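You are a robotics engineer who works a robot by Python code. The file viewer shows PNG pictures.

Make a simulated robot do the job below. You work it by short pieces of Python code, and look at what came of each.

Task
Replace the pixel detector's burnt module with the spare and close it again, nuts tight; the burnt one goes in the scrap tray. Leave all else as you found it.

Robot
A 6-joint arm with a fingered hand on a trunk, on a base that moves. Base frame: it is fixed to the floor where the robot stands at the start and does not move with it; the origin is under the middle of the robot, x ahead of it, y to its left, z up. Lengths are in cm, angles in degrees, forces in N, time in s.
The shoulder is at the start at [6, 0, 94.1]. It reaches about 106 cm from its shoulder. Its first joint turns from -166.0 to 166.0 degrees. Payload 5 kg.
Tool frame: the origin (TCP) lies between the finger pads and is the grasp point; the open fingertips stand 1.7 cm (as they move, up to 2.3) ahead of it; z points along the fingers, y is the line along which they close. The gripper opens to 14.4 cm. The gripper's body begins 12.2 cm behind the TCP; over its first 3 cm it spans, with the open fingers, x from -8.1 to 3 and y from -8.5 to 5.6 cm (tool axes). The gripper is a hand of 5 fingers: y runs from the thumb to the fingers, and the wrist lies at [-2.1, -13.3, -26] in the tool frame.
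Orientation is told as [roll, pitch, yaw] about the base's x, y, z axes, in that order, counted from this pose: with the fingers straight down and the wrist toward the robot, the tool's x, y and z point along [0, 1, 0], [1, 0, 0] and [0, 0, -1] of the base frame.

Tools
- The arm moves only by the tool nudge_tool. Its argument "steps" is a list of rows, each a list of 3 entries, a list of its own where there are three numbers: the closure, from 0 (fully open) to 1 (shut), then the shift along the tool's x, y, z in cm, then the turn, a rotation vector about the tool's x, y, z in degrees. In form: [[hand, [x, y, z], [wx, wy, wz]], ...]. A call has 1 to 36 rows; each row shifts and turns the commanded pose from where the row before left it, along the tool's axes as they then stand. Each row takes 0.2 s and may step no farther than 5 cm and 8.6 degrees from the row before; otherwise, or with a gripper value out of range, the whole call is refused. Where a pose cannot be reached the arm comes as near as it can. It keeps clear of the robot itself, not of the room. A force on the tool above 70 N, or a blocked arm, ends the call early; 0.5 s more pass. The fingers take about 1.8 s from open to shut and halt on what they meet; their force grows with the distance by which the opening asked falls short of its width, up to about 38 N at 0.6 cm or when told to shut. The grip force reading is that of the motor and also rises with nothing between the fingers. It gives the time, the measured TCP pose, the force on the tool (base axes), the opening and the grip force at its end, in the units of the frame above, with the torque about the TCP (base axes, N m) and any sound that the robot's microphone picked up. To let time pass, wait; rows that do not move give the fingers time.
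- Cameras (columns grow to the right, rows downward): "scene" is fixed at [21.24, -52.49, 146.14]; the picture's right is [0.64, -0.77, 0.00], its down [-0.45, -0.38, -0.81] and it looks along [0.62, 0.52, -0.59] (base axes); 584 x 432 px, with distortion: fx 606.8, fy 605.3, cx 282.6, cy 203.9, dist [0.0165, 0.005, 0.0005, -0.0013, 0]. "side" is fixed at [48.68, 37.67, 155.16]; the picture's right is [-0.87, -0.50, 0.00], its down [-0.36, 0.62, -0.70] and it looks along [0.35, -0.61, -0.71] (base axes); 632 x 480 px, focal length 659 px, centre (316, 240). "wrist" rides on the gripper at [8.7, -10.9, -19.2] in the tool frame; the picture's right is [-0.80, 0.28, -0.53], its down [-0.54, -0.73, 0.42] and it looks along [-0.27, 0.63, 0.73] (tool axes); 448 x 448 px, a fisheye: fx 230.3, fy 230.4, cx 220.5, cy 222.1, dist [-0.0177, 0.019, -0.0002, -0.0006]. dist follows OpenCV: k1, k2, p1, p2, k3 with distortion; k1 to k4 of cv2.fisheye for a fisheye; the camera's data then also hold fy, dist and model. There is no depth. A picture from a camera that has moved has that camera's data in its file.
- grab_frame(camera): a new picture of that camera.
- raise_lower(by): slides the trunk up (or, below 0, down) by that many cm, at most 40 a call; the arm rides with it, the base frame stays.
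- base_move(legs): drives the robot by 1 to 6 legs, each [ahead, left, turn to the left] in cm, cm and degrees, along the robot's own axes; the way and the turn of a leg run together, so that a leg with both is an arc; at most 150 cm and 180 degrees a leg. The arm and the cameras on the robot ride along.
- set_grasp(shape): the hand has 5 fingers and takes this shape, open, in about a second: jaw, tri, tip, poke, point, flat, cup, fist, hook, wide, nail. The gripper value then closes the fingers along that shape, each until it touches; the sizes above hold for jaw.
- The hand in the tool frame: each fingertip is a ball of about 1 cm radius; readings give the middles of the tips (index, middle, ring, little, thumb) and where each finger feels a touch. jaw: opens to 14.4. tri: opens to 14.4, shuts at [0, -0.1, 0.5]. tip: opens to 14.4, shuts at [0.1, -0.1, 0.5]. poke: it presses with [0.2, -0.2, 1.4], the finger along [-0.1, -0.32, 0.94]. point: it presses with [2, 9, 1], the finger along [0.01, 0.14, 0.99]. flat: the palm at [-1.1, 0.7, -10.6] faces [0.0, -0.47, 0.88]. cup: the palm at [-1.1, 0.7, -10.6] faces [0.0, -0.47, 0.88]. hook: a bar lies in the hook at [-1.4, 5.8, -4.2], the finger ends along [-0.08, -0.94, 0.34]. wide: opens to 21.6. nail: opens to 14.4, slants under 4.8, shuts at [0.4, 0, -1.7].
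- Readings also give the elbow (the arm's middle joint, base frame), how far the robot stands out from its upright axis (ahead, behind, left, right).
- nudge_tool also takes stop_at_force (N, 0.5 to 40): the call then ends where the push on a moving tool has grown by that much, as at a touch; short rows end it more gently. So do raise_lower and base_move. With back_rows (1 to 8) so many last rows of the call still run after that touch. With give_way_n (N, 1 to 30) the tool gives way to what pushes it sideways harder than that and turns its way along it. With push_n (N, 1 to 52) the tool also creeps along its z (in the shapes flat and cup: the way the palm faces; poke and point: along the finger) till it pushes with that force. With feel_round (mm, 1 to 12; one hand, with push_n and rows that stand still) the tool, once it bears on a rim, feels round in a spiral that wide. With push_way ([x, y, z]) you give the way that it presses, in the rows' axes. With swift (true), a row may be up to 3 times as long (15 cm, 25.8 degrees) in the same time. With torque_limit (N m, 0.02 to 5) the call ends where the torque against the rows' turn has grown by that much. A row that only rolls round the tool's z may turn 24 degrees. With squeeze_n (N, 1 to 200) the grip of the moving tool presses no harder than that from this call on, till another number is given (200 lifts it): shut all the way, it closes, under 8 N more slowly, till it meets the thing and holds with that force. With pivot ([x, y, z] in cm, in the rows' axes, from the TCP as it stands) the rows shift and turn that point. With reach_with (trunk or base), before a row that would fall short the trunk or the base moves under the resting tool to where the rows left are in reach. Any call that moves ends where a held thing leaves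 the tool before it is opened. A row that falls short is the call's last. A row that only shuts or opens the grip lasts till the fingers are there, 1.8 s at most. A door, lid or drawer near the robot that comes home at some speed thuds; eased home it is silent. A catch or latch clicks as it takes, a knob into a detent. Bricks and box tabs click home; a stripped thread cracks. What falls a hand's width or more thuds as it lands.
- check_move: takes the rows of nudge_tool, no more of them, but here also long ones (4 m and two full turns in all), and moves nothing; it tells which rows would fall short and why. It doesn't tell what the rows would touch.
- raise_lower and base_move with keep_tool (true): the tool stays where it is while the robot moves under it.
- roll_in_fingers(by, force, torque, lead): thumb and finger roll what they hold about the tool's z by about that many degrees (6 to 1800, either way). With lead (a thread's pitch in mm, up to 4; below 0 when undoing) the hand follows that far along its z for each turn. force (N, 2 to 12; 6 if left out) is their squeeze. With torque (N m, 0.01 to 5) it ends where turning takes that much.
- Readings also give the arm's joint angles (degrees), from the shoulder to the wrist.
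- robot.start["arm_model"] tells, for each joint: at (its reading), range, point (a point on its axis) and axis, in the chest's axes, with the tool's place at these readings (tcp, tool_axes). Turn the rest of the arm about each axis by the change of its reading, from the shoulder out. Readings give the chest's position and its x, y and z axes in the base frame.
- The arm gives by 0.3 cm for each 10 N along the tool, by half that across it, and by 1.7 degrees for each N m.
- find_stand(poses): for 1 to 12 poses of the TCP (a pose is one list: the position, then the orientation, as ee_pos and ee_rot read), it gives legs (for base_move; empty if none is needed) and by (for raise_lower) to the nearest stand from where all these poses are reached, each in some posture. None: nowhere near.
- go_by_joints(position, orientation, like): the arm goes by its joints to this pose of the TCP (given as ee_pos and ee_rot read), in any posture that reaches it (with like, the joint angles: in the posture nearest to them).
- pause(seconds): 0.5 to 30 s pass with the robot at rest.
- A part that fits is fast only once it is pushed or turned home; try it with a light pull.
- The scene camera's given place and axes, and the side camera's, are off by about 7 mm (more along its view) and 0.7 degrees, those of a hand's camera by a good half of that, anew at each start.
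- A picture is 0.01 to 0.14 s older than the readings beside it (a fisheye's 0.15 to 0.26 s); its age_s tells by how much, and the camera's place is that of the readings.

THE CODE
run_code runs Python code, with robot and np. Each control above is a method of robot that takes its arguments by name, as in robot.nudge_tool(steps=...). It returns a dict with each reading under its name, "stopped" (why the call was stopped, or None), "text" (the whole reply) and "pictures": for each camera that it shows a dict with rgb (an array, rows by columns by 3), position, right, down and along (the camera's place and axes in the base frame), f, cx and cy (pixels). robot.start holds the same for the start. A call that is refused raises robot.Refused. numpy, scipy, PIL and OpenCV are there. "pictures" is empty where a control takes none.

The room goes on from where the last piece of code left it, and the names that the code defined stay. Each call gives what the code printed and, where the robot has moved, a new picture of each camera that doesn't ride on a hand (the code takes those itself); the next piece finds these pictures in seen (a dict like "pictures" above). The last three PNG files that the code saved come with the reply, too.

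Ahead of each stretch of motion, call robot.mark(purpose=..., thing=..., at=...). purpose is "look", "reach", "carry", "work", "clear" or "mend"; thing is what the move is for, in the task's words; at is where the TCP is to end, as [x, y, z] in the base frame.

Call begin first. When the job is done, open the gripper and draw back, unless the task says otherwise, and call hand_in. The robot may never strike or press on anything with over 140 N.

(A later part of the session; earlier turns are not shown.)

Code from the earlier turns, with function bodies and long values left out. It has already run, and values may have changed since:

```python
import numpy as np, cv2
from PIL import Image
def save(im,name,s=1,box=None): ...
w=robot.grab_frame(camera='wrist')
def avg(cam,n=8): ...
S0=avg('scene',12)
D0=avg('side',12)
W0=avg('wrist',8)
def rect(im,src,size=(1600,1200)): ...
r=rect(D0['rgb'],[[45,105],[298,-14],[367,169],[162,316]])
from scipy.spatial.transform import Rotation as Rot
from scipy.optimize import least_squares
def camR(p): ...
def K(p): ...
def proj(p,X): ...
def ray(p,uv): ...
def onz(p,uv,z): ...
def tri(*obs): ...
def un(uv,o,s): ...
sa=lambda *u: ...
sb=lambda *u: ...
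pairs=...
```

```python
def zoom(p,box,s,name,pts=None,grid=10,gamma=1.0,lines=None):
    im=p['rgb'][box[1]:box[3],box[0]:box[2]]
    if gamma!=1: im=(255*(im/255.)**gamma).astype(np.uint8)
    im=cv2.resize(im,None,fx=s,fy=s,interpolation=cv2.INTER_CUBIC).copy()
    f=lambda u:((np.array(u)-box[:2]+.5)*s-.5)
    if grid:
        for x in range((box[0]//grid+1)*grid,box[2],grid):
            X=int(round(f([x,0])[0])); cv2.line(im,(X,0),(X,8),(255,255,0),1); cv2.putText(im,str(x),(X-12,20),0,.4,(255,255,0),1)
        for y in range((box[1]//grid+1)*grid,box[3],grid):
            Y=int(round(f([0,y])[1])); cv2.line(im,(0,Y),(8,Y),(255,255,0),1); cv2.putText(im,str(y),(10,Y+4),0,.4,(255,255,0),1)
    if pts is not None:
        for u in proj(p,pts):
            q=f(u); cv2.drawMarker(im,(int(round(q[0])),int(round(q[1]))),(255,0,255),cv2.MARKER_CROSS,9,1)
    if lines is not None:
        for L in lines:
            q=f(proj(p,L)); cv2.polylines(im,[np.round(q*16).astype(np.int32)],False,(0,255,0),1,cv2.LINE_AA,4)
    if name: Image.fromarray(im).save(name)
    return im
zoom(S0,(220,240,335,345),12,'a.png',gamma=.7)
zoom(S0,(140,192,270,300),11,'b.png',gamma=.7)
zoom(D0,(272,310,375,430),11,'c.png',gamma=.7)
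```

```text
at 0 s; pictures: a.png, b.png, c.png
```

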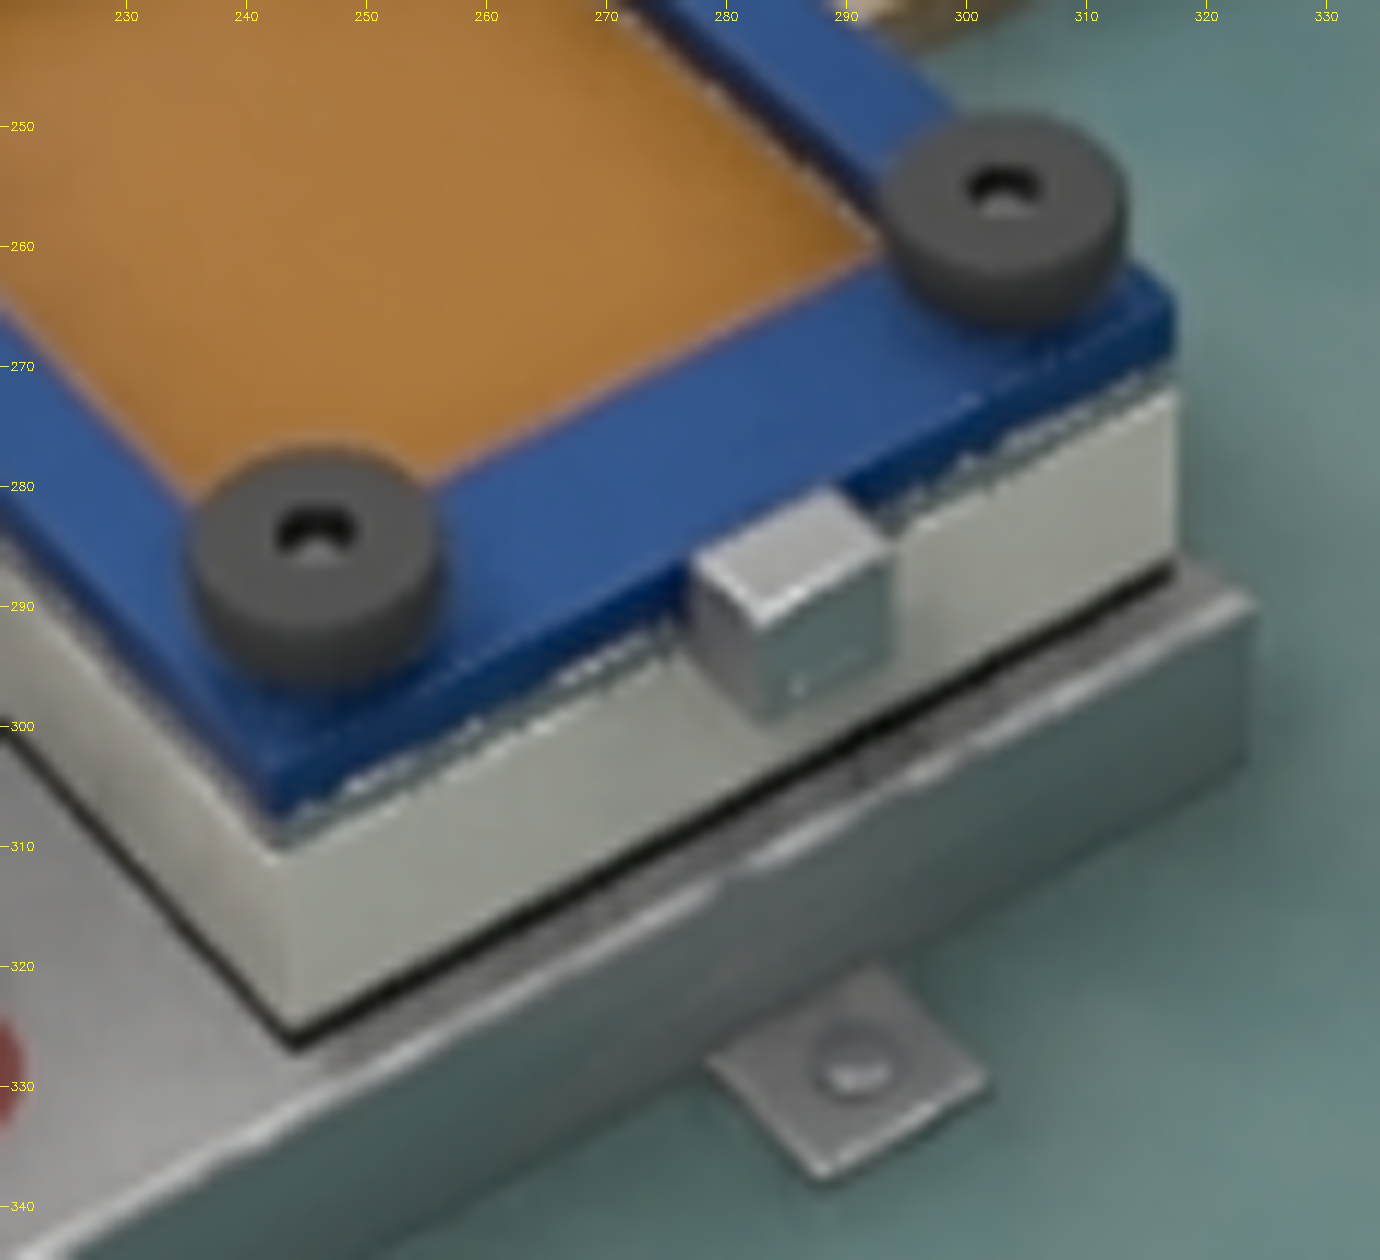

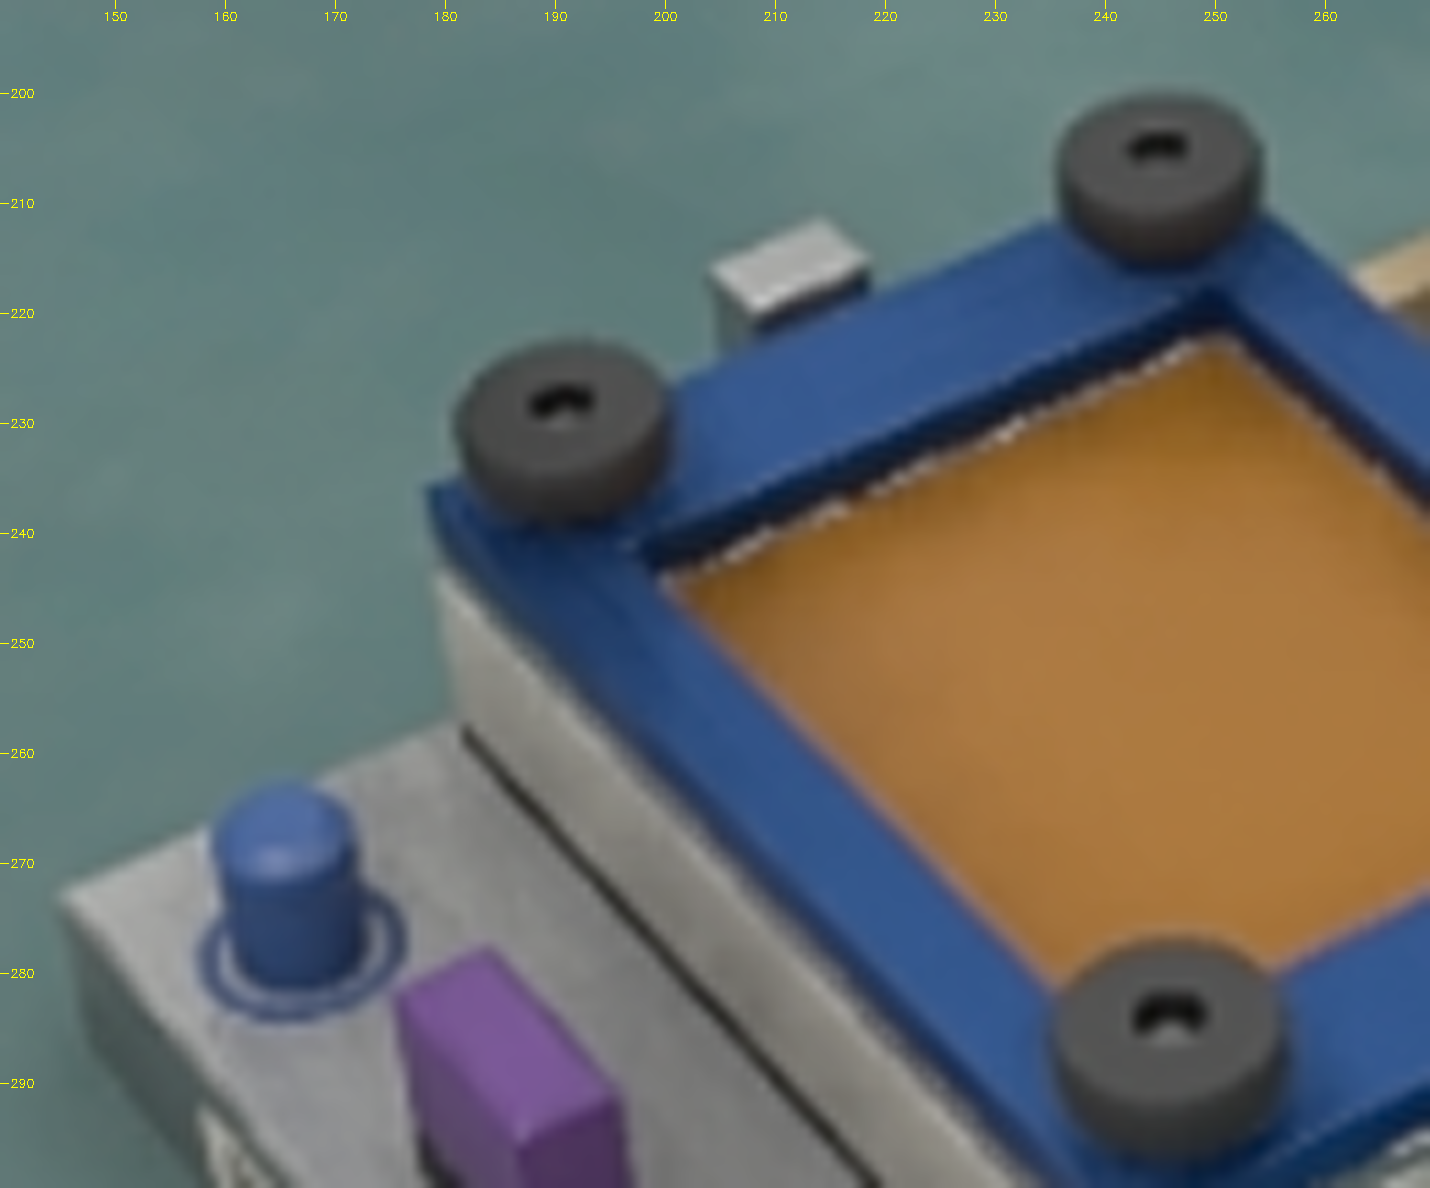

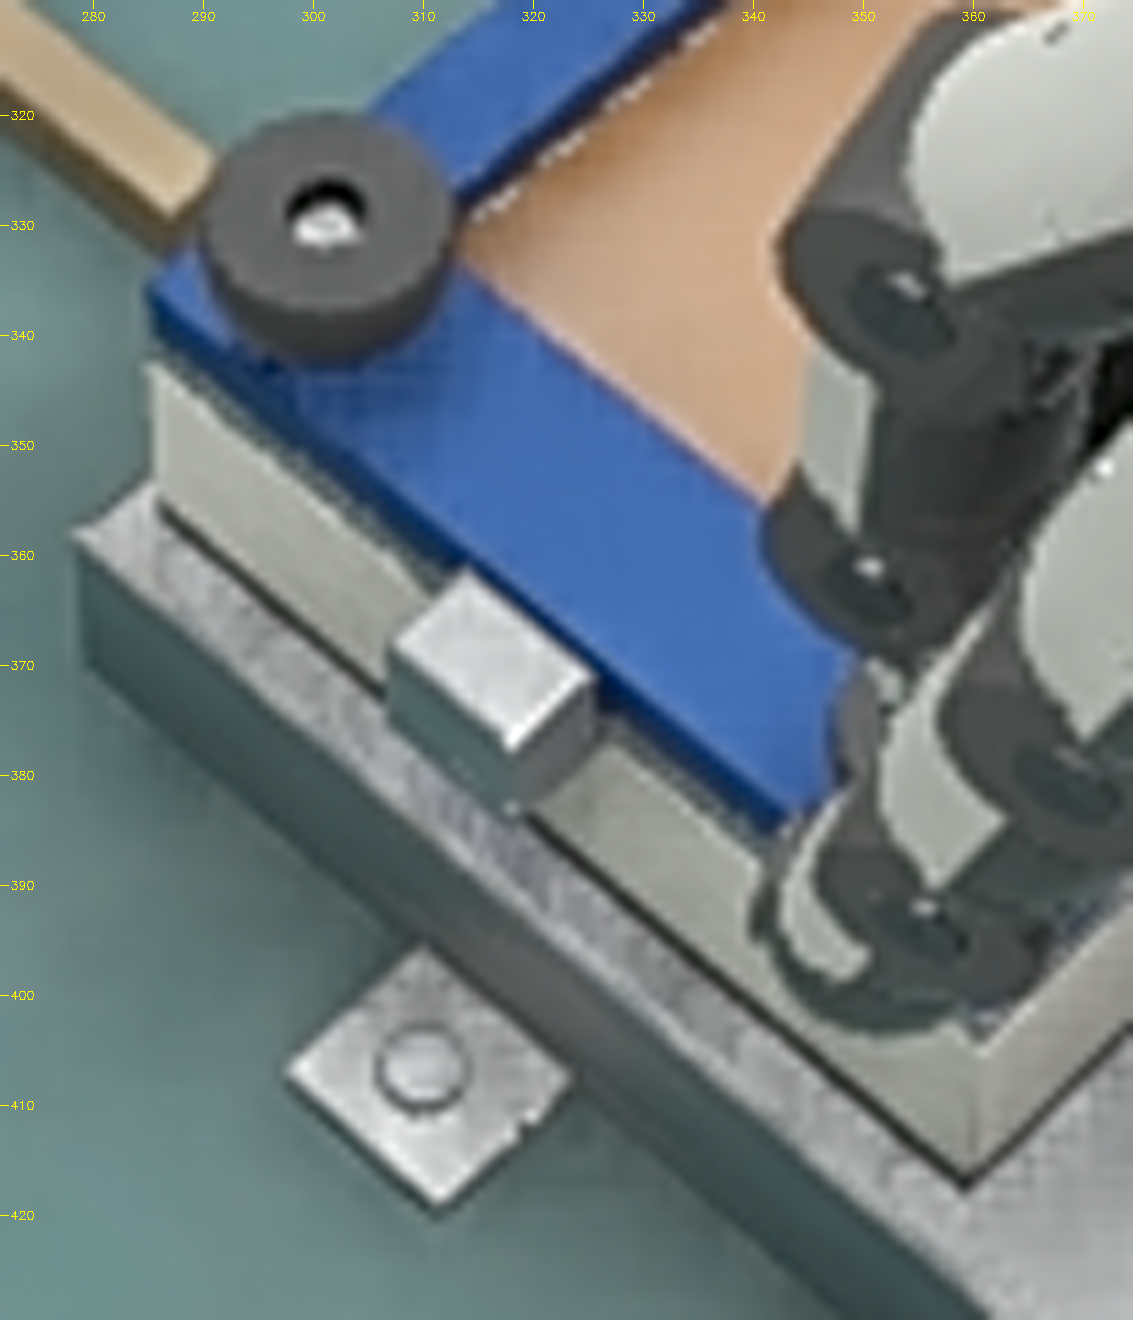

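```python
def corr(p,c):
    q=dict(p); R=Rot.from_rotvec(np.radians(c[3:6])).as_matrix()@camR(p)
    q['position']=np.array(p['position'])+c[:3]; q['right'],q['down'],q['along']=R.T
    return q
A_=lambda *u:('S',un(u,(220,240),12)); B_=lambda *u:('S',un(u,(140,192),11)); C_=lambda *u:('D',un(u,(272,310),11))
S5=lambda *u:('S',sa(*u)); D5=lambda *u:('D',sb(*u))
S3=lambda *u:('S',un(u,(0,0),3)); D3=lambda *u:('D',un(u,(0,0),3))
P0=dict(cx=67,cy=-7.5,yaw=-13.8,su=4.8,sv=7,zn=93.1,fu=6.3,fv=8.5,zb=91.3,zw=90.2,zg=87,zt=84.3,bu1=7,bu0=-11,bv=9.3,tu=.9,tv0=8.7,tv1=10,ztab=91.9,iu=4.4,iv=5.8,ztb=90.2,zr=85.3)
OBS=[('-su,-sv,zn',A_(316,537)),('su,-sv,zn',A_(1003,192)),('-fu,-fv,zb',A_(274,775)),('fu,-fv,zb',A_(1176,302)),
('-fu,-fv,zw',A_(277,855)),('fu,-fv,zw',A_(1177,392)),('-fu,-fv,zg',A_(296,1055)),('fu,-fv,zg',A_(1176,575)),('bu1,-bv,zg',A_(1256,602)),('bu1,-bv,zt',A_(1247,765)),
('-tu,-tv0,ztab',A_(692,560)),('tu,-tv0,ztab',A_(830,490)),('tu,-tv1,ztab',A_(895,550)),('-tu,-tv1,ztab',A_(762,622)),('-tu,-tv1,ztb',A_(768,722)),
('su,sv,zn',B_(1157,152)),('-su,sv,zn',B_(562,408)),('-fu,fv,zb',B_(425,490)),('-fu,fv,zg',B_(462,738)),('bu0,bv,zg',B_(58,897)),
('-tu,tv1,ztab',B_(709,268)),('tu,tv1,ztab',B_(822,218)),('tu,tv0,ztab',B_(872,262)),('-tu,tv0,ztab',B_(757,311)),('iu,iv,zb',B_(1212,285)),('-iu,iv,zb',B_(635,545)),
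('su,sv,zn',C_(326,212)),('fu,fv,zb',C_(146,288)),('fu,fv,zw',C_(148,362)),('fu,fv,zg',C_(158,512)),('-fu,fv,zg',C_(966,1192)),('-fu,fv,zw',C_(980,1050)),
('bu1,bv,zg',C_(74,535)),('bu1,bv,zt',C_(85,665)),('tu,tv0,ztab',C_(469,568)),('tu,tv1,ztab',C_(390,645)),('-tu,tv1,ztab',C_(511,752)),('-tu,tv0,ztab',C_(594,675)),
('su,-sv,zn',D5(574,199)),('bu0,bv,zg',D5(640,1150)),('bu0,bv,zt',D5(634,1205)),('bu0,-bv,zg',S5(378,860)),('bu0,-bv,zt',S5(386,932))]
RAIL={'L1f':(S3(725,430),D3(124,1268)),'L2f':(S3(785,476),D3(283,1154)),'L2n':(S3(618,541),D3(466,1352)),'M1f':(S3(961,581),D3(565,917)),'M2f':(S3(1041,638),D3(686,833)),
'R1n':(S3(1298,1057),D3(1246,640)),'R2n':(S3(1433,1174),D3(1329,575)),'R2f':(S3(1626,1027),D3(1152,474))}
FREE={k:(('S',np.array(a,float)),('D',np.array(b,float))) for k,(a,b) in pairs.items() if k[0]=='h' or k.startswith('board') or k=='blue'}
ABS=[]   # (cam, X, uv, sigma)
def L2W(P,X):
    X=np.array(X,float);R=Rot.from_euler('z',P['yaw'],degrees=True).as_matrix()
    return X@R.T+[P['cx'],P['cy'],0]
def W2L(P,X):
    R=Rot.from_euler('z',P['yaw'],degrees=True).as_matrix()
    return (np.array(X,float)-[P['cx'],P['cy'],0])@R
def fit(extra=None):
    keys=list(P0);x0=list(P0.values())+[0]*12
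    cams={'S':S0,'D':D0}
    for k,o in RAIL.items(): x0+=list(tri(*[(cams[c],u) for c,u in o])[0][:2])
    for k,o in FREE.items(): x0+=list(tri(*[(cams[c],u) for c,u in o])[0])
    n=len(keys)
    def unpack(x):
        P=dict(zip(keys,x[:n]));cm={'S':corr(S0,x[n:n+6]),'D':corr(D0,x[n+6:n+12])}
        i=n+12;pts={}
        for k in RAIL: pts[k]=np.r_[x[i:i+2],P['zr']];i+=2
        for k in FREE: pts[k]=x[i:i+3];i+=3
        return P,cm,pts
    def res(x):
        P,cm,pts=unpack(x);r=[]
        for e,(c,uv) in OBS: r+=list((proj(cm[c],L2W(P,eval(e,{},P)))[0]-uv)/.4)
        for k,o in list(RAIL.items())+list(FREE.items()):
            for c,uv in o: r+=list((proj(cm[c],pts[k])[0]-uv)/.7)
        for c,X,uv,s in ABS: r+=list((proj(cm[c],X)[0]-uv)/s)
        r+=list(x[n:n+12]/np.array([.5,.5,.5,.45,.45,.45]*2))
        if extra: r+=list(extra(P,cm,pts))
        return np.array(r)
    s=least_squares(res,np.array(x0,float),loss='soft_l1',f_scale=1.5)
    print('rms',np.sqrt(np.mean(s.fun**2)),'cam',s.x[n:n+12])
    return unpack(s.x)
P,CM,PT=fit()
print({k:round(v,2) for k,v in P.items()})
for k,v in PT.items(): print(k,v,W2L(P,v))
for nm,(c,u) in {'L1n':S3(562,491),'M1n':D3(748,1078)}.items(): X=onz(CM[c],u,P['zr']);print(nm,X,W2L(P,X))
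for u in [(878,911),(1073,933),(1063,1035),(857,1005)]: X=onz(CM['S'],sa(*u),P['zt']+1.2);print('spare',X,W2L(P,X))
for u in [(762,360),(915,312),(993,355),(835,412)]: X=onz(CM['S'],un(u,(0,0),3),P['zt']+2.2);print('tray',X,W2L(P,X))
for u in [(158,593),(975,300),(668,1290),(1750,1245)]: X=onz(CM['S'],un(u,(0,0),3),P['zt']);print('table',X,W2L(P,X))
```

```text
rms 0.5962257574111929 cam [ 0.21 -0.05 -0.07  0.64  0.69 -0.06 -0.21  0.05  0.07  0.06  0.37 -0.23]
{'cx': np.float64(66.52), 'cy': np.float64(-7.3), 'yaw': np.float64(-14.09), 'su': np.float64(4.53), 'sv': np.float64(7.03), 'zn': np.float64(93.25), 'fu': np.float64(6.0), 'fv': np.float64(8.32), 'zb': np.float64(91.77), 'zw': np.float64(90.43), 'zg': np.float64(87.5), 'zt': np.float64(84.84), 'bu1': np.float64(6.5), 'bu0': np.float64(-11.51), 'bv': np.float64(9.1), 'tu': np.float64(0.89), 'tv0': np.float64(8.64), 'tv1': np.float64(9.87), 'ztab': np.float64(92.08), 'iu': np.float64(4.42), 'iv': np.float64(5.74), 'ztb': np.float64(90.62), 'zr': np.float64(85.76)}
L1f [94.75 20.24 85.76] [20.68 33.58 85.76]
L2f [92.97 13.4  85.76] [20.62 26.51 85.76]
L2n [81.15 16.35 85.76] [ 8.43 26.49 85.76]
M1f [90.64 -2.06 85.76] [22.12 10.95 85.76]
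M2f [88.88 -8.85 85.76] [22.07  3.94 85.76]
R1n [ 71.65 -33.92  85.76] [ 11.45 -24.57  85.76]
R2n [ 69.82 -40.79  85.76] [ 11.36 -31.68  85.76]
R2f [ 81.76 -43.81  85.76] [ 23.67 -31.7   85.76]
blue [58.79  0.88 89.49] [-9.49  6.05 89.49]
h1 [ 67.89 -30.24  85.47] [  6.92 -21.92  85.47]
h2 [ 66.03 -29.72  85.52] [  4.98 -21.87  85.52]
h3 [ 66.89 -26.42  85.31] [  5.01 -18.46  85.31]
h4 [ 68.78 -26.81  85.4 ] [  6.95 -18.37  85.4 ]
boardBL [93.14  0.61 84.94] [23.9  14.15 84.94]
boardTL [107.76  -2.86 111.25] [ 38.92  14.35 111.25]
boardBR [ 83.22 -40.51  85.15] [ 24.28 -28.15  85.15]
L1n [82.92 23.08 85.76] [ 8.51 33.45 85.76]
M1n [78.82  0.95 85.76] [ 9.92 11.   85.76]
spare [ 60.6  -23.1   86.04] [ -1.89 -16.77  86.04]
spare [ 63.07 -27.21  86.04] [  1.5  -20.16  86.04]
spare [ 60.46 -28.73  86.04] [ -0.66 -22.27  86.04]
spare [ 58.07 -24.42  86.04] [ -4.03 -18.67  86.04]
tray [101.54  23.08  87.04] [26.57 37.99 87.04]
tray [113.55  19.31  87.04] [39.14 37.25 87.04]
tray [111.77  11.18  87.04] [39.39 28.94 87.04]
tray [99.21 14.63 87.04] [26.37 29.23 87.04]
table [61.57 34.51 84.84] [-14.98  39.35  84.84]
table [121.26  19.68  84.84] [46.53 39.49 84.84]
table [ 47.55 -20.64  84.84] [-15.15 -17.57  84.84]
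table [ 75.12 -51.29  84.84] [ 19.05 -40.57  84.84]
at 0 s; pictures: none, as the robot has not moved
```

```python
R0=np.array([[0,1,0],[1,0,0],[0,0,-1.]]).T
def rotm(e): return Rot.from_euler('xyz',e,degrees=True).as_matrix()@R0
def eul(R): return Rot.from_matrix(R@R0.T).as_euler('xyz',degrees=True)
def tipsW(r): return np.array(r['ee_pos'])+np.array(r['fingertips'])@rotm(r['ee_rot']).T
def circ(p,C,rad=1.0,n=25):
    d=C-p['position'];d/=np.linalg.norm(d);a=np.cross(d,[0,0,1.]);a/=np.linalg.norm(a);b=np.cross(d,a)
    t=np.linspace(0,2*np.pi,n);return C+rad*(np.outer(np.cos(t),a)+np.outer(np.sin(t),b))
last=robot.start
T=tipsW(last);print(T)
zoom(CM['S'],(0,100,190,250),7,'a.png',pts=T,lines=[circ(CM['S'],c) for c in T],gamma=.6)
zoom(CM['D'],(330,280,580,480),6,'b.png',pts=T,lines=[circ(CM['D'],c) for c in T],gamma=.6)
zoom(W0,(160,160,320,380),6,'c.png',pts=np.r_[T,L2W(P,[[-4.53,7.03,93.25],[-9.49,6.05,89.49],[-11.51,9.1,87.5]])],lines=[circ(W0,c) for c in T],gamma=.6)
poses=[[63.8,.6,93.3,0,0,-14],[72.6,-1.6,93.3,0,0,-14],[60.4,-13,93.3,0,0,-14],[67.4,-28.3,87,0,0,-14],[60.5,-25.9,86.5,0,0,-60],[83.9,-4,88,0,0,-14],[87.9,18.3,88,0,0,-14],[104,17.5,88,0,0,0]]
for ps in [poses[:5],poses[:6],poses[:7],poses]:
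    print(robot.find_stand(poses=ps)['text'])
```

```text
[[ 61.3    8.66 103.28]
 [ 61.41   6.33 103.16]
 [ 61.51   3.96 103.7 ]
 [ 61.21   1.7  106.42]
 [ 44.92   7.85 103.52]]
legs: []
by: 0.0
legs: [[7.5, 0.0, 0.0]]
by: 0.0
legs: [[15.0, 0.0, 0.0]]
by: 0.0
legs: [[22.5, 22.5, 0.0]]
by: 10.0
at 0 s; pictures: scene, side, a.png, b.png, c.png
```

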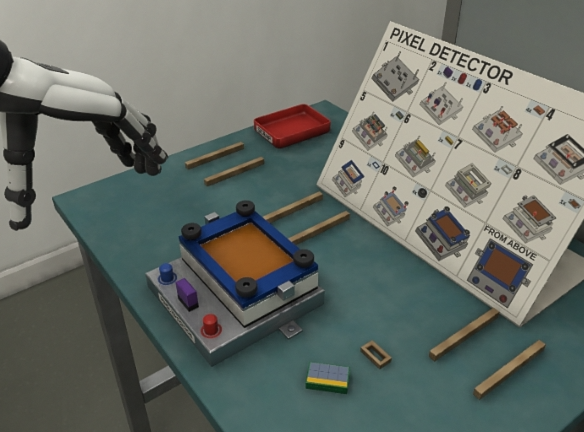

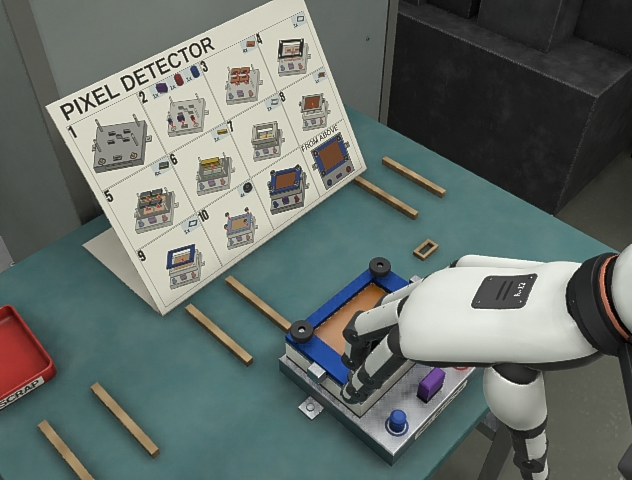

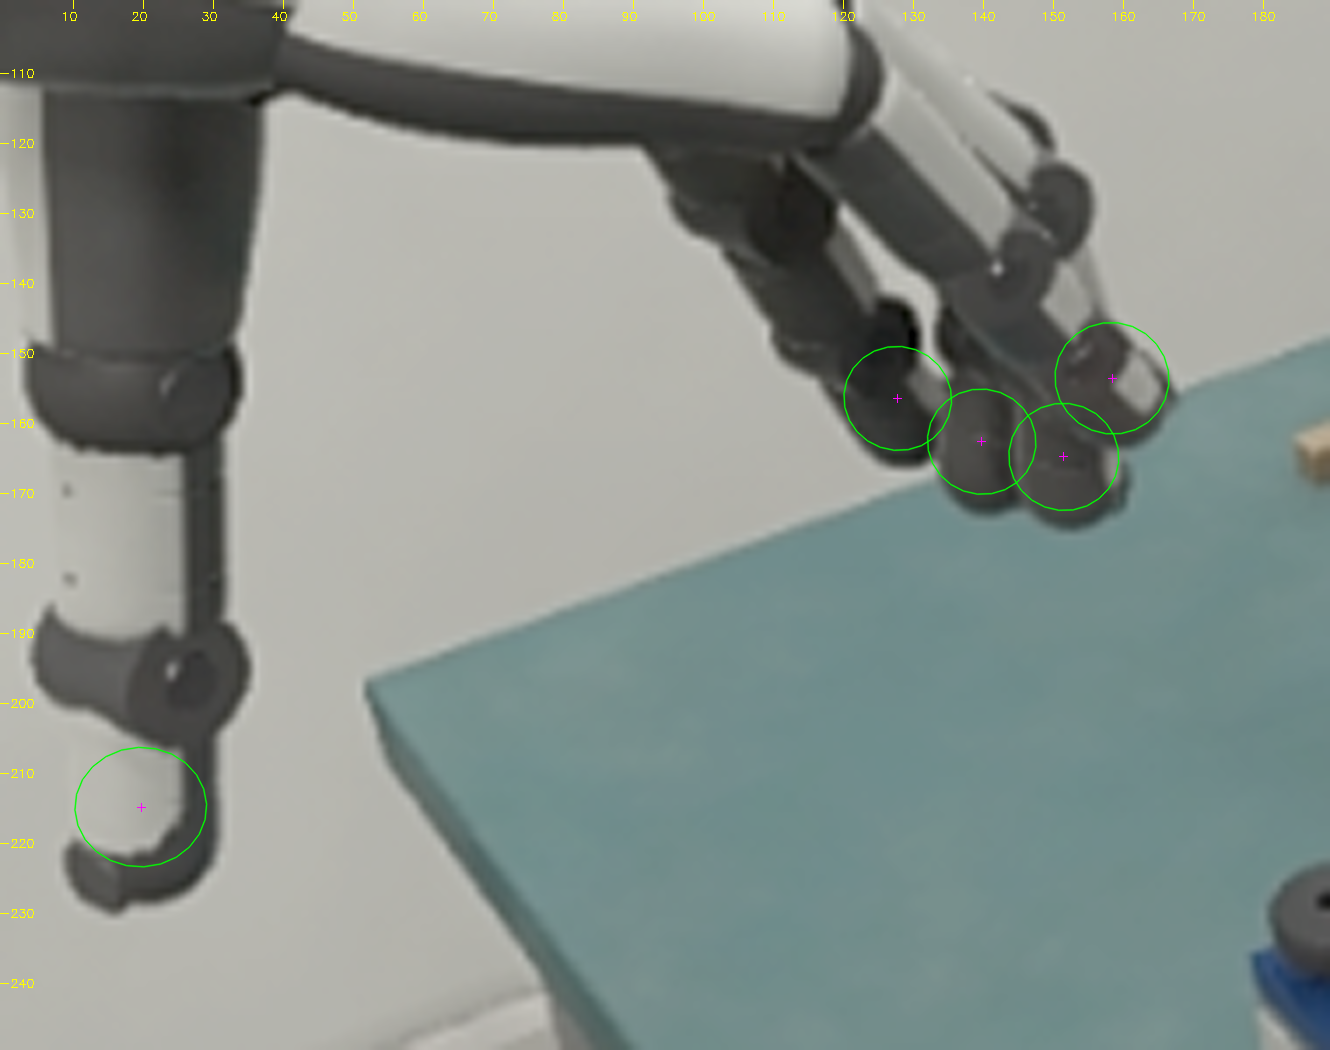

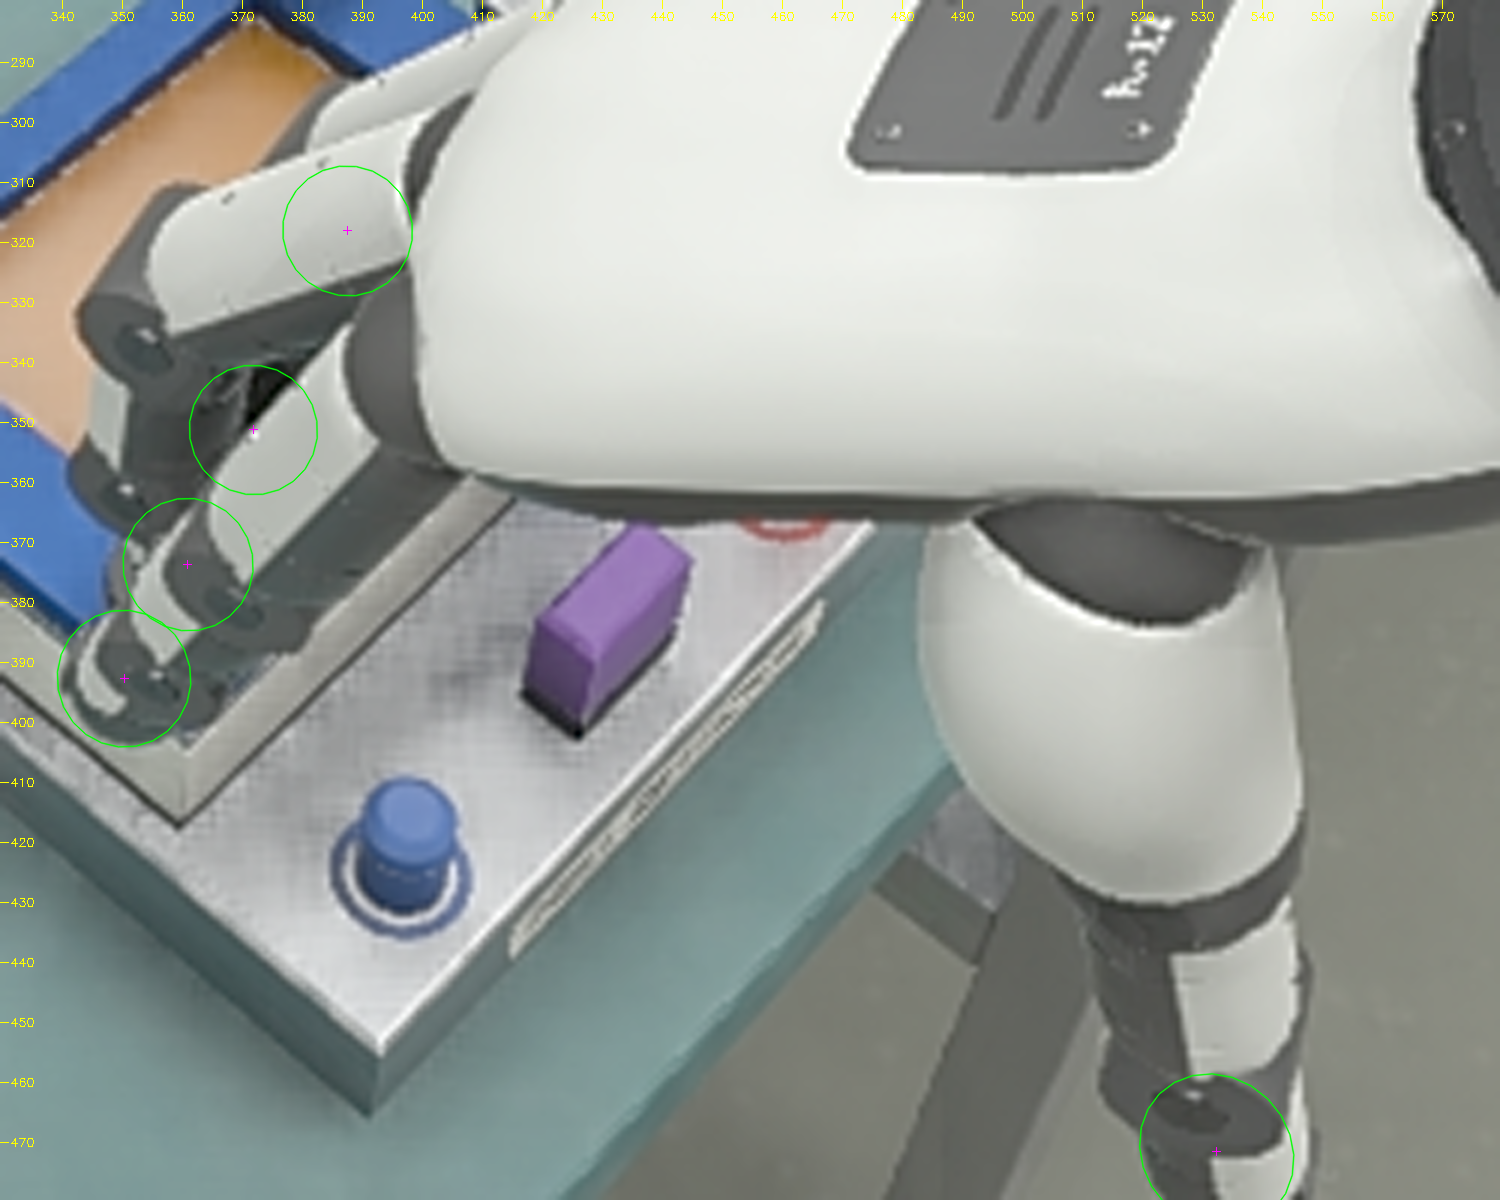

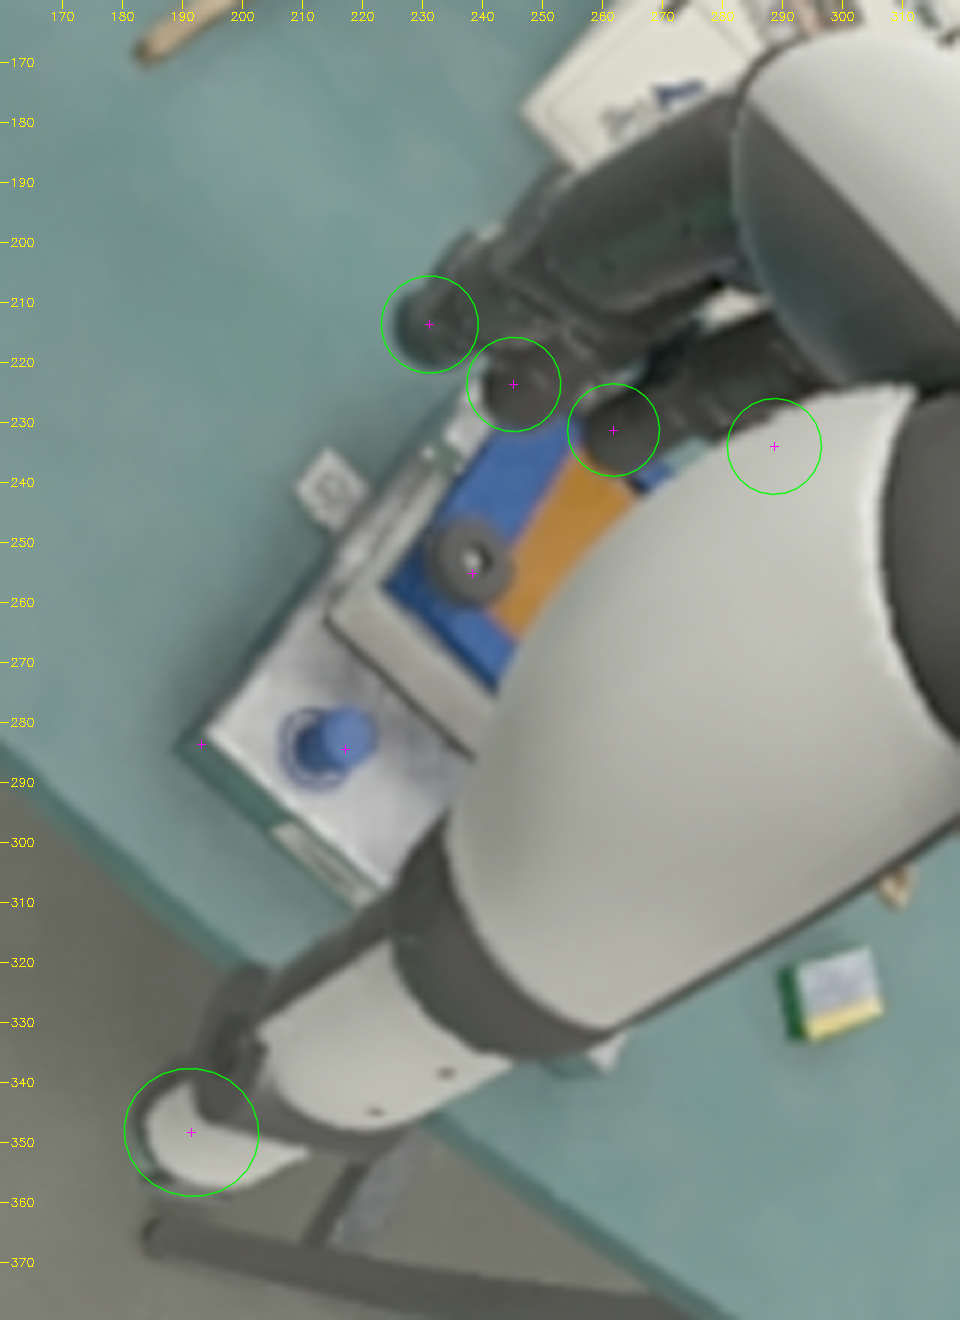

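```python
AM=robot.start['arm_model']
def fk(q):
    R=np.eye(3);t=np.zeros(3)
    for i in range(7):
        a=np.array(AM['axis'][i])
        if np.linalg.norm(a)<.5: continue
        Ri=Rot.from_rotvec(a/np.linalg.norm(a)*np.radians(q[i]-AM['at'][i])).as_matrix();p=np.array(AM['point'][i])
        t=t+R@(p-Ri@p);R=R@Ri
    return R@np.array(AM['tcp'])+t,R@np.array(AM['tool_axes']).T
JI=[0,1,3,4,5,6];lo=np.array(AM['range'])[JI,0];hi=np.array(AM['range'])[JI,1]
def ik(pos,R,chest,q0=None,head=0):
    q0=np.array(AM['at'] if q0 is None else q0,float);H=Rot.from_euler('z',head,degrees=True).as_matrix()
    def f(x):
        q=np.zeros(7);q[JI]=x;p,Rr=fk(q)
        return np.r_[H@p+chest-pos,20*Rot.from_matrix(H@Rr@R.T).as_rotvec()]
    s=least_squares(f,np.clip(q0[JI],lo+.1,hi-.1),bounds=(lo,hi));q=np.zeros(7);q[JI]=s.x
    return q,np.linalg.norm(s.fun)
tests=poses+[[60.5,-25.9,86.5,0,0,31],[60.5,-25.9,86.5,0,0,-149],[60.5,-25.9,86.5,0,0,121],[66,-7,89,0,0,76],[66,-7,89,0,0,-104],[66,-7,89,0,0,166],[106,17,88,0,0,0]]
for ch in [(15,3,94),(16,8,94),(16,8,104)]:
    print(ch)
    for p in tests: print('  ',p,*ik(np.array(p[:3]),rotm(p[3:]),np.array(ch)))
```

```text
(15, 3, 94)
   [63.8, 0.6, 93.3, 0, 0, -14] [  2.29 -24.14   0.   131.62 -22.89  42.63   7.89] 2.231691855116173e-14
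   [72.6, -1.6, 93.3, 0, 0, -14] [  5.05  -8.85   0.   118.72 -19.85  39.3    5.13] 1.559800019115148e-10
   [60.4, -13, 93.3, 0, 0, -14] [ 29.61 -23.26   0.   130.96   4.17  43.39 -36.23] 4.74047973849956e-12
   [67.4, -28.3, 87, 0, 0, -14] [ 42.35   4.45   0.   113.77  22.53  37.56 -60.97] 3.423951288311139e-14
   [60.5, -25.9, 86.5, 0, 0, -60] [ 30.6   -8.67   0.   128.57 -43.87  36.54  45.19] 5.739076364344435e-12
   [83.9, -4, 88, 0, 0, -14] [  6.66  11.71   0.   103.38 -17.77  32.99   5.67] 4.2952701707803234e-14
   [87.9, 18.3, 88, 0, 0, -14] [-17.16  21.19   0.    90.59 -41.4   45.66  37.55] 1.2547672339410658e-10
   [104, 17.5, 88, 0, 0, 0] [-10.11  49.97   0.    45.17 -23.25  56.75  -1.63] 1.195919244770815e-12
   [60.5, -25.9, 86.5, 0, 0, 31] [  52.1     9.16    0.    108.82   20.48   75.43 -123.84] 2.874941995898143e-12
   [60.5, -25.9, 86.5, 0, 0, -149] [ 22.    18.54   0.    96.47 -63.68 108.75  98.73] 3.2920843907333244e-13
   [60.5, -25.9, 86.5, 0, 0, 121] [  32.65   21.29    0.     91.24  -25.43  105.71 -172.  ] 8.554393073343848
   [66, -7, 89, 0, 0, 76] [  28.06   11.04    0.    102.76    7.93   94.7  -143.83] 2.593158171362666e-12
   [66, -7, 89, 0, 0, -104] [ -4.34   5.86   0.   109.16 -64.68  96.46  90.03] 2.721332303456772e-14
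   [66, -7, 89, 0, 0, 166] [  -0.35   11.88    0.    103.01  -35.64   99.13 -172.  ] 12.679563610746003
   [106, 17, 88, 0, 0, 0] [ -9.45  56.51   0.    33.77 -23.97  62.44  -5.05] 2.9001286580196245e-14
(16, 8, 94)
   [63.8, 0.6, 93.3, 0, 0, -14] [ 12.27 -24.79   0.   132.09 -12.57  41.51  -7.87] 4.858199646561651e-14
   [72.6, -1.6, 93.3, 0, 0, -14] [ 12.69  -9.2    0.   119.06 -11.41  38.5   -7.62] 8.67671888139223e-14
   [60.4, -13, 93.3, 0, 0, -14] [ 38.35 -19.76   0.   128.27  11.08  45.73 -49.97] 3.466701279113804e-12
   [67.4, -28.3, 87, 0, 0, -14] [ 47.63   8.73   0.   108.6   24.04  41.47 -68.12] 1.6795550518122257e-13
   [60.5, -25.9, 86.5, 0, 0, -60] [ 37.87  -5.44   0.   125.38 -37.12  32.64  35.49] 9.806523428604871e-10
   [83.9, -4, 88, 0, 0, -14] [ 12.53  11.48   0.   103.67 -10.2   32.31  -5.36] 3.71987885118662e-13
   [87.9, 18.3, 88, 0, 0, -14] [-12.38  17.69   0.    95.46 -37.94  41.76  33.32] 1.7641896765196396e-12
   [104, 17.5, 88, 0, 0, 0] [ -6.17  45.45   0.    52.85 -19.13  52.46  -5.18] 3.0664457390943774e-14
   [60.5, -25.9, 86.5, 0, 0, 31] [  56.44   14.37    0.    102.1    17.74   80.   -127.56] 9.195944815374952e-11
   [60.5, -25.9, 86.5, 0, 0, -149] [ 27.23  20.34   0.    93.95 -64.56 106.31  95.43] 4.039422767639058e-12
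   [60.5, -25.9, 86.5, 0, 0, 121] [  36.12   23.14    0.     88.8   -27.71  104.3  -172.  ] 9.845936196420915
   [66, -7, 89, 0, 0, 76] [  33.5    13.64    0.     99.39    4.32   99.39 -149.52] 2.911421160482469e-10
   [66, -7, 89, 0, 0, -104] [  1.89   4.16   0.   111.16 -64.49  91.76  87.54] 1.6372936481059893e-14
   [66, -7, 89, 0, 0, 166] [   3.44   10.99    0.    105.4   -38.74   96.28 -172.  ] 13.74064899681195
   [106, 17, 88, 0, 0, 0] [ -5.6   50.69   0.    43.94 -19.65  56.77  -7.67] 3.2300293186113766e-14
(16, 8, 104)
   [63.8, 0.6, 93.3, 0, 0, -14] [ 12.28 -18.03   0.   141.8   -8.86  22.29  -1.22] 1.7100228200424395e-14
   [72.6, -1.6, 93.3, 0, 0, -14] [ 12.7   -2.75   0.   127.59  -7.92  21.04  -1.8 ] 1.951764576079018e-14
   [60.4, -13, 93.3, 0, 0, -14] [ 38.36 -12.99   0.   137.54  28.09  29.21 -60.17] 1.0528451225793738e-14
   [67.4, -28.3, 87, 0, 0, -14] [ 47.64  16.54   0.   114.15  42.46  29.8  -82.66] 2.7466203547890648e-11
   [60.5, -25.9, 86.5, 0, 0, -60] [ 37.88   4.17   0.   131.28 -59.11  18.76  66.52] 2.693881816685532e-13
   [83.9, -4, 88, 0, 0, -14] [ 12.54  18.62   0.   109.56  -7.88  17.19   0.27] 6.617205616098851e-11
   [87.9, 18.3, 88, 0, 0, -14] [-12.38  24.22   0.   101.33 -46.01  29.49  49.79] 2.8936280961882e-14
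   [104, 17.5, 88, 0, 0, 0] [ -6.17  48.87   0.    61.11 -16.77  38.74   0.63] 2.1774853843270016e-13
   [60.5, -25.9, 86.5, 0, 0, 31] [  56.45   21.79    0.    107.38   26.13   68.44 -133.25] 1.278536395919819e-13
   [60.5, -25.9, 86.5, 0, 0, -149] [ 27.24  27.15   0.    99.25 -59.21  92.41 107.93] 2.029330217704622e-13
   [60.5, -25.9, 86.5, 0, 0, 121] [  36.45   31.54    0.     90.88  -24.3    95.04 -172.  ] 8.392113526559198
   [66, -7, 89, 0, 0, 76] [  33.51   20.19    0.    105.65   11.58   85.81 -151.57] 2.636869236616424e-10
   [66, -7, 89, 0, 0, -104] [  1.89  11.6    0.   117.57 -62.17  77.99 101.89] 2.1696670473354385e-14
   [66, -7, 89, 0, 0, 166] [   4.56   19.98    0.    107.91  -35.39   86.46 -172.  ] 11.67821250929594
   [106, 17, 88, 0, 0, 0] [ -5.6   53.13   0.    53.68 -16.68  42.38  -1.92] 2.8455533815150656e-14
at 0 s; pictures: none, as the robot has not moved
```

```python
LOG=[]
def rep(r,full=False):
    global last
    last=r;LOG.append({k:v for k,v in r.items() if k!='pictures'})
    if full: print(r['text'])
    else:
        skip=('joint angles','elbow','trunk travel','robot x','stands out','chest ')
        print(' | '.join(l for l in r['text'].split('\n') if not l.startswith(skip)))
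    return r
WP=[]  # wrist pictures with poses
def wshot(n=5):
    p=avg('wrist',n);p['ee_pos']=np.array(last['ee_pos']);p['ee_rot']=np.array(last['ee_rot']);p['tips']=tipsW(last);WP.append(p);return p
W0['ee_pos']=np.array(robot.start['ee_pos']);W0['ee_rot']=np.array(robot.start['ee_rot']);W0['tips']=tipsW(robot.start);WP.append(W0)
robot.mark(purpose='reach',thing='first nut of the pixel detector',at=[63.8,0.6,93.4])
rep(robot.set_grasp(shape='tip'),True)
rep(robot.base_move(legs=[[15,0,0]]),True)
W1=wshot();S1=avg('scene');D1=avg('side')
save(W1['rgb'],'w.png',3)
```

```text
clock: 0.9
ee_pos: [53.18, 7.82, 103.75]
ee_rot: [0.0, 0.0, 0.0]
force: [-0.8, 0.3, 0.6]
torque: [0.0, 0.0, -0.02]
opening: 14.0
grip_force: 0.0
shape: tip
fingertips: [[0.03, 7.56, 0.54], [-1.26, -0.49, -5.99], [-3.55, -1.03, -7.48], [-5.13, -1.28, -7.96], [0.02, -8.31, 0.25]]
joint angles: [-9.7, -17.5, 0.0, 111.8, -23.1, 57.5, -2.6]
elbow: [-0.76, -0.87, 129.0]
trunk travel left (down, up): [-35.0, 24.0]
robot x, y, heading: [-0.21, -0.01, 0.1]
stands out: [62.2, 31.9, 31.9, 31.9]
chest position: [0.07, -0.0, 94.03]
chest axes: [[1.0, 0.0, -0.0003], [0.0, 1.0, -0.0005], [0.0003, 0.0005, 1.0]]
clock: 2.6
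ee_pos: [68.27, 7.8, 103.77]
ee_rot: [0.1, 0.1, -0.1]
force: [-0.4, -0.3, -0.1]
torque: [0.03, -0.02, 0.05]
opening: 14.0
grip_force: 0.0
shape: tip
fingertips: [[0.01, 7.6, 0.6], [-1.29, -0.49, -6.67], [-3.6, -1.01, -7.8], [-5.18, -1.15, -8.77], [0.02, -8.31, 0.25]]
joint angles: [-9.7, -17.4, 0.0, 111.7, -23.0, 57.6, -2.7]
elbow: [14.35, -1.1, 128.93]
trunk travel left (down, up): [-35.0, 24.0]
robot x, y, heading: [15.19, 0.04, -0.1]
stands out: [62.2, 31.9, 31.9, 31.9]
chest position: [15.07, 0.09, 94.13]
chest axes: [[1.0, -0.0016, -0.0004], [0.0016, 1.0, -0.0005], [0.0004, 0.0005, 1.0]]
at 3 s; pictures: scene, side, w.png
```

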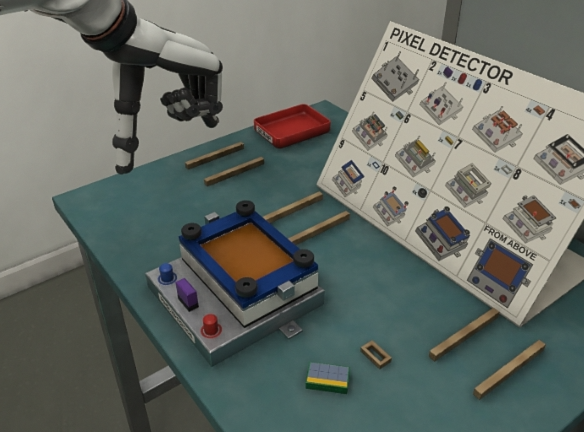

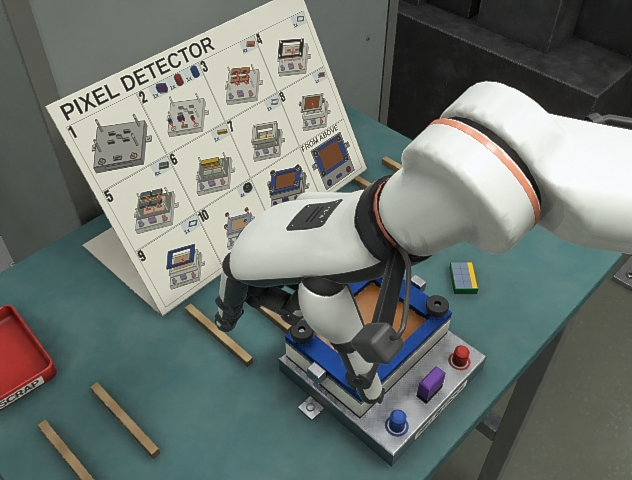

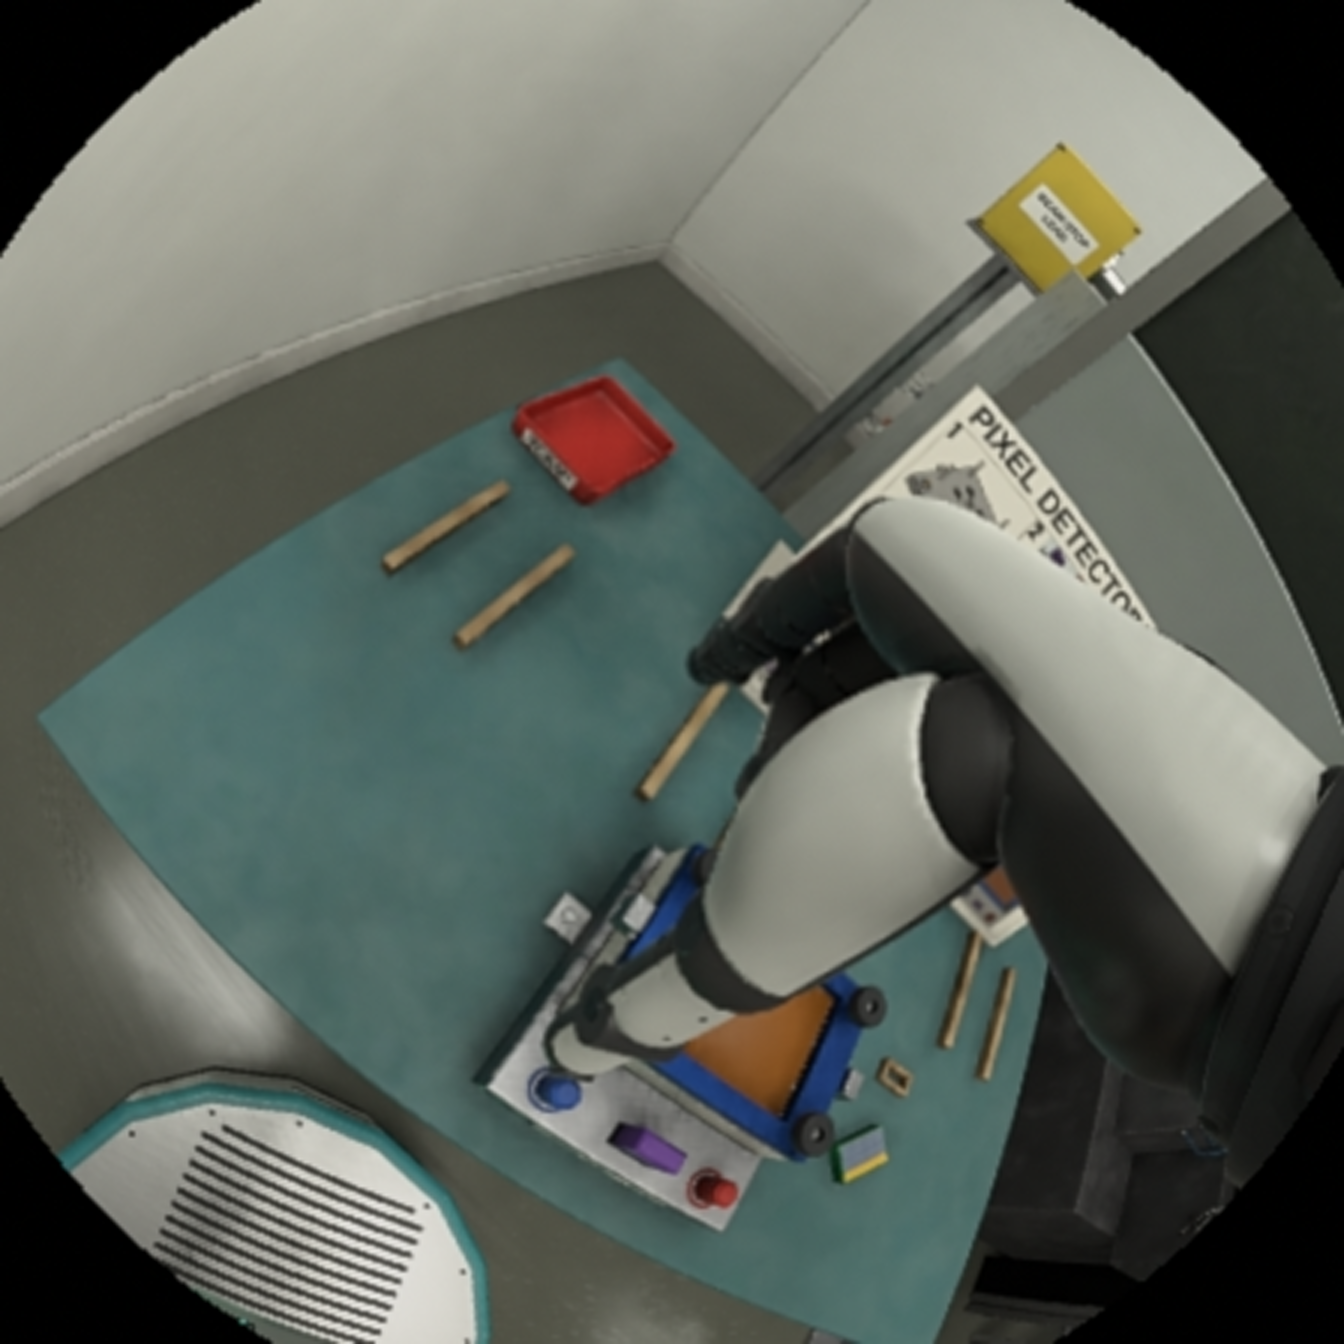

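```python
def cam(p,c): 
    q=dict(CM[c]);q['rgb']=p['rgb'];return q
T=tipsW(last)
a=zoom(cam(S1,'S'),(105,95,235,185),8,None,pts=T[[0,4]],lines=[circ(CM['S'],c) for c in T[[0,4]]],gamma=.6)
b=zoom(cam(D1,'D'),(205,290,250,345),13,None,pts=T[[0]],lines=[circ(CM['D'],c) for c in T[[0]]],gamma=.6)
def hcat(*ims):
    h=max(i.shape[0] for i in ims);return np.hstack([np.pad(i,((0,h-i.shape[0]),(0,4),(0,0))) for i in ims])
def vcat(*ims):
    w=max(i.shape[1] for i in ims);return np.vstack([np.pad(i,((0,4),(0,w-i.shape[1]),(0,0))) for i in ims])
Image.fromarray(hcat(a,b)).save('a.png')
kp=L2W(P,[[4.53,-7.03,93.25],[-4.53,-7.03,93.25],[-9.49,6.05,89.49],[-11.51,9.1,87.5],[-11.51,-9.1,87.5],[6.5,9.1,87.5]])
zoom(W1,(150,270,350,420),7,'b.png',pts=np.r_[kp,np.array(list(PT.values()))],gamma=.6)
zoom(cam(D1,'D'),(400,230,500,390),8,'c.png',pts=kp,gamma=.7)
```

```text
at 3 s; pictures: a.png, b.png, c.png
```

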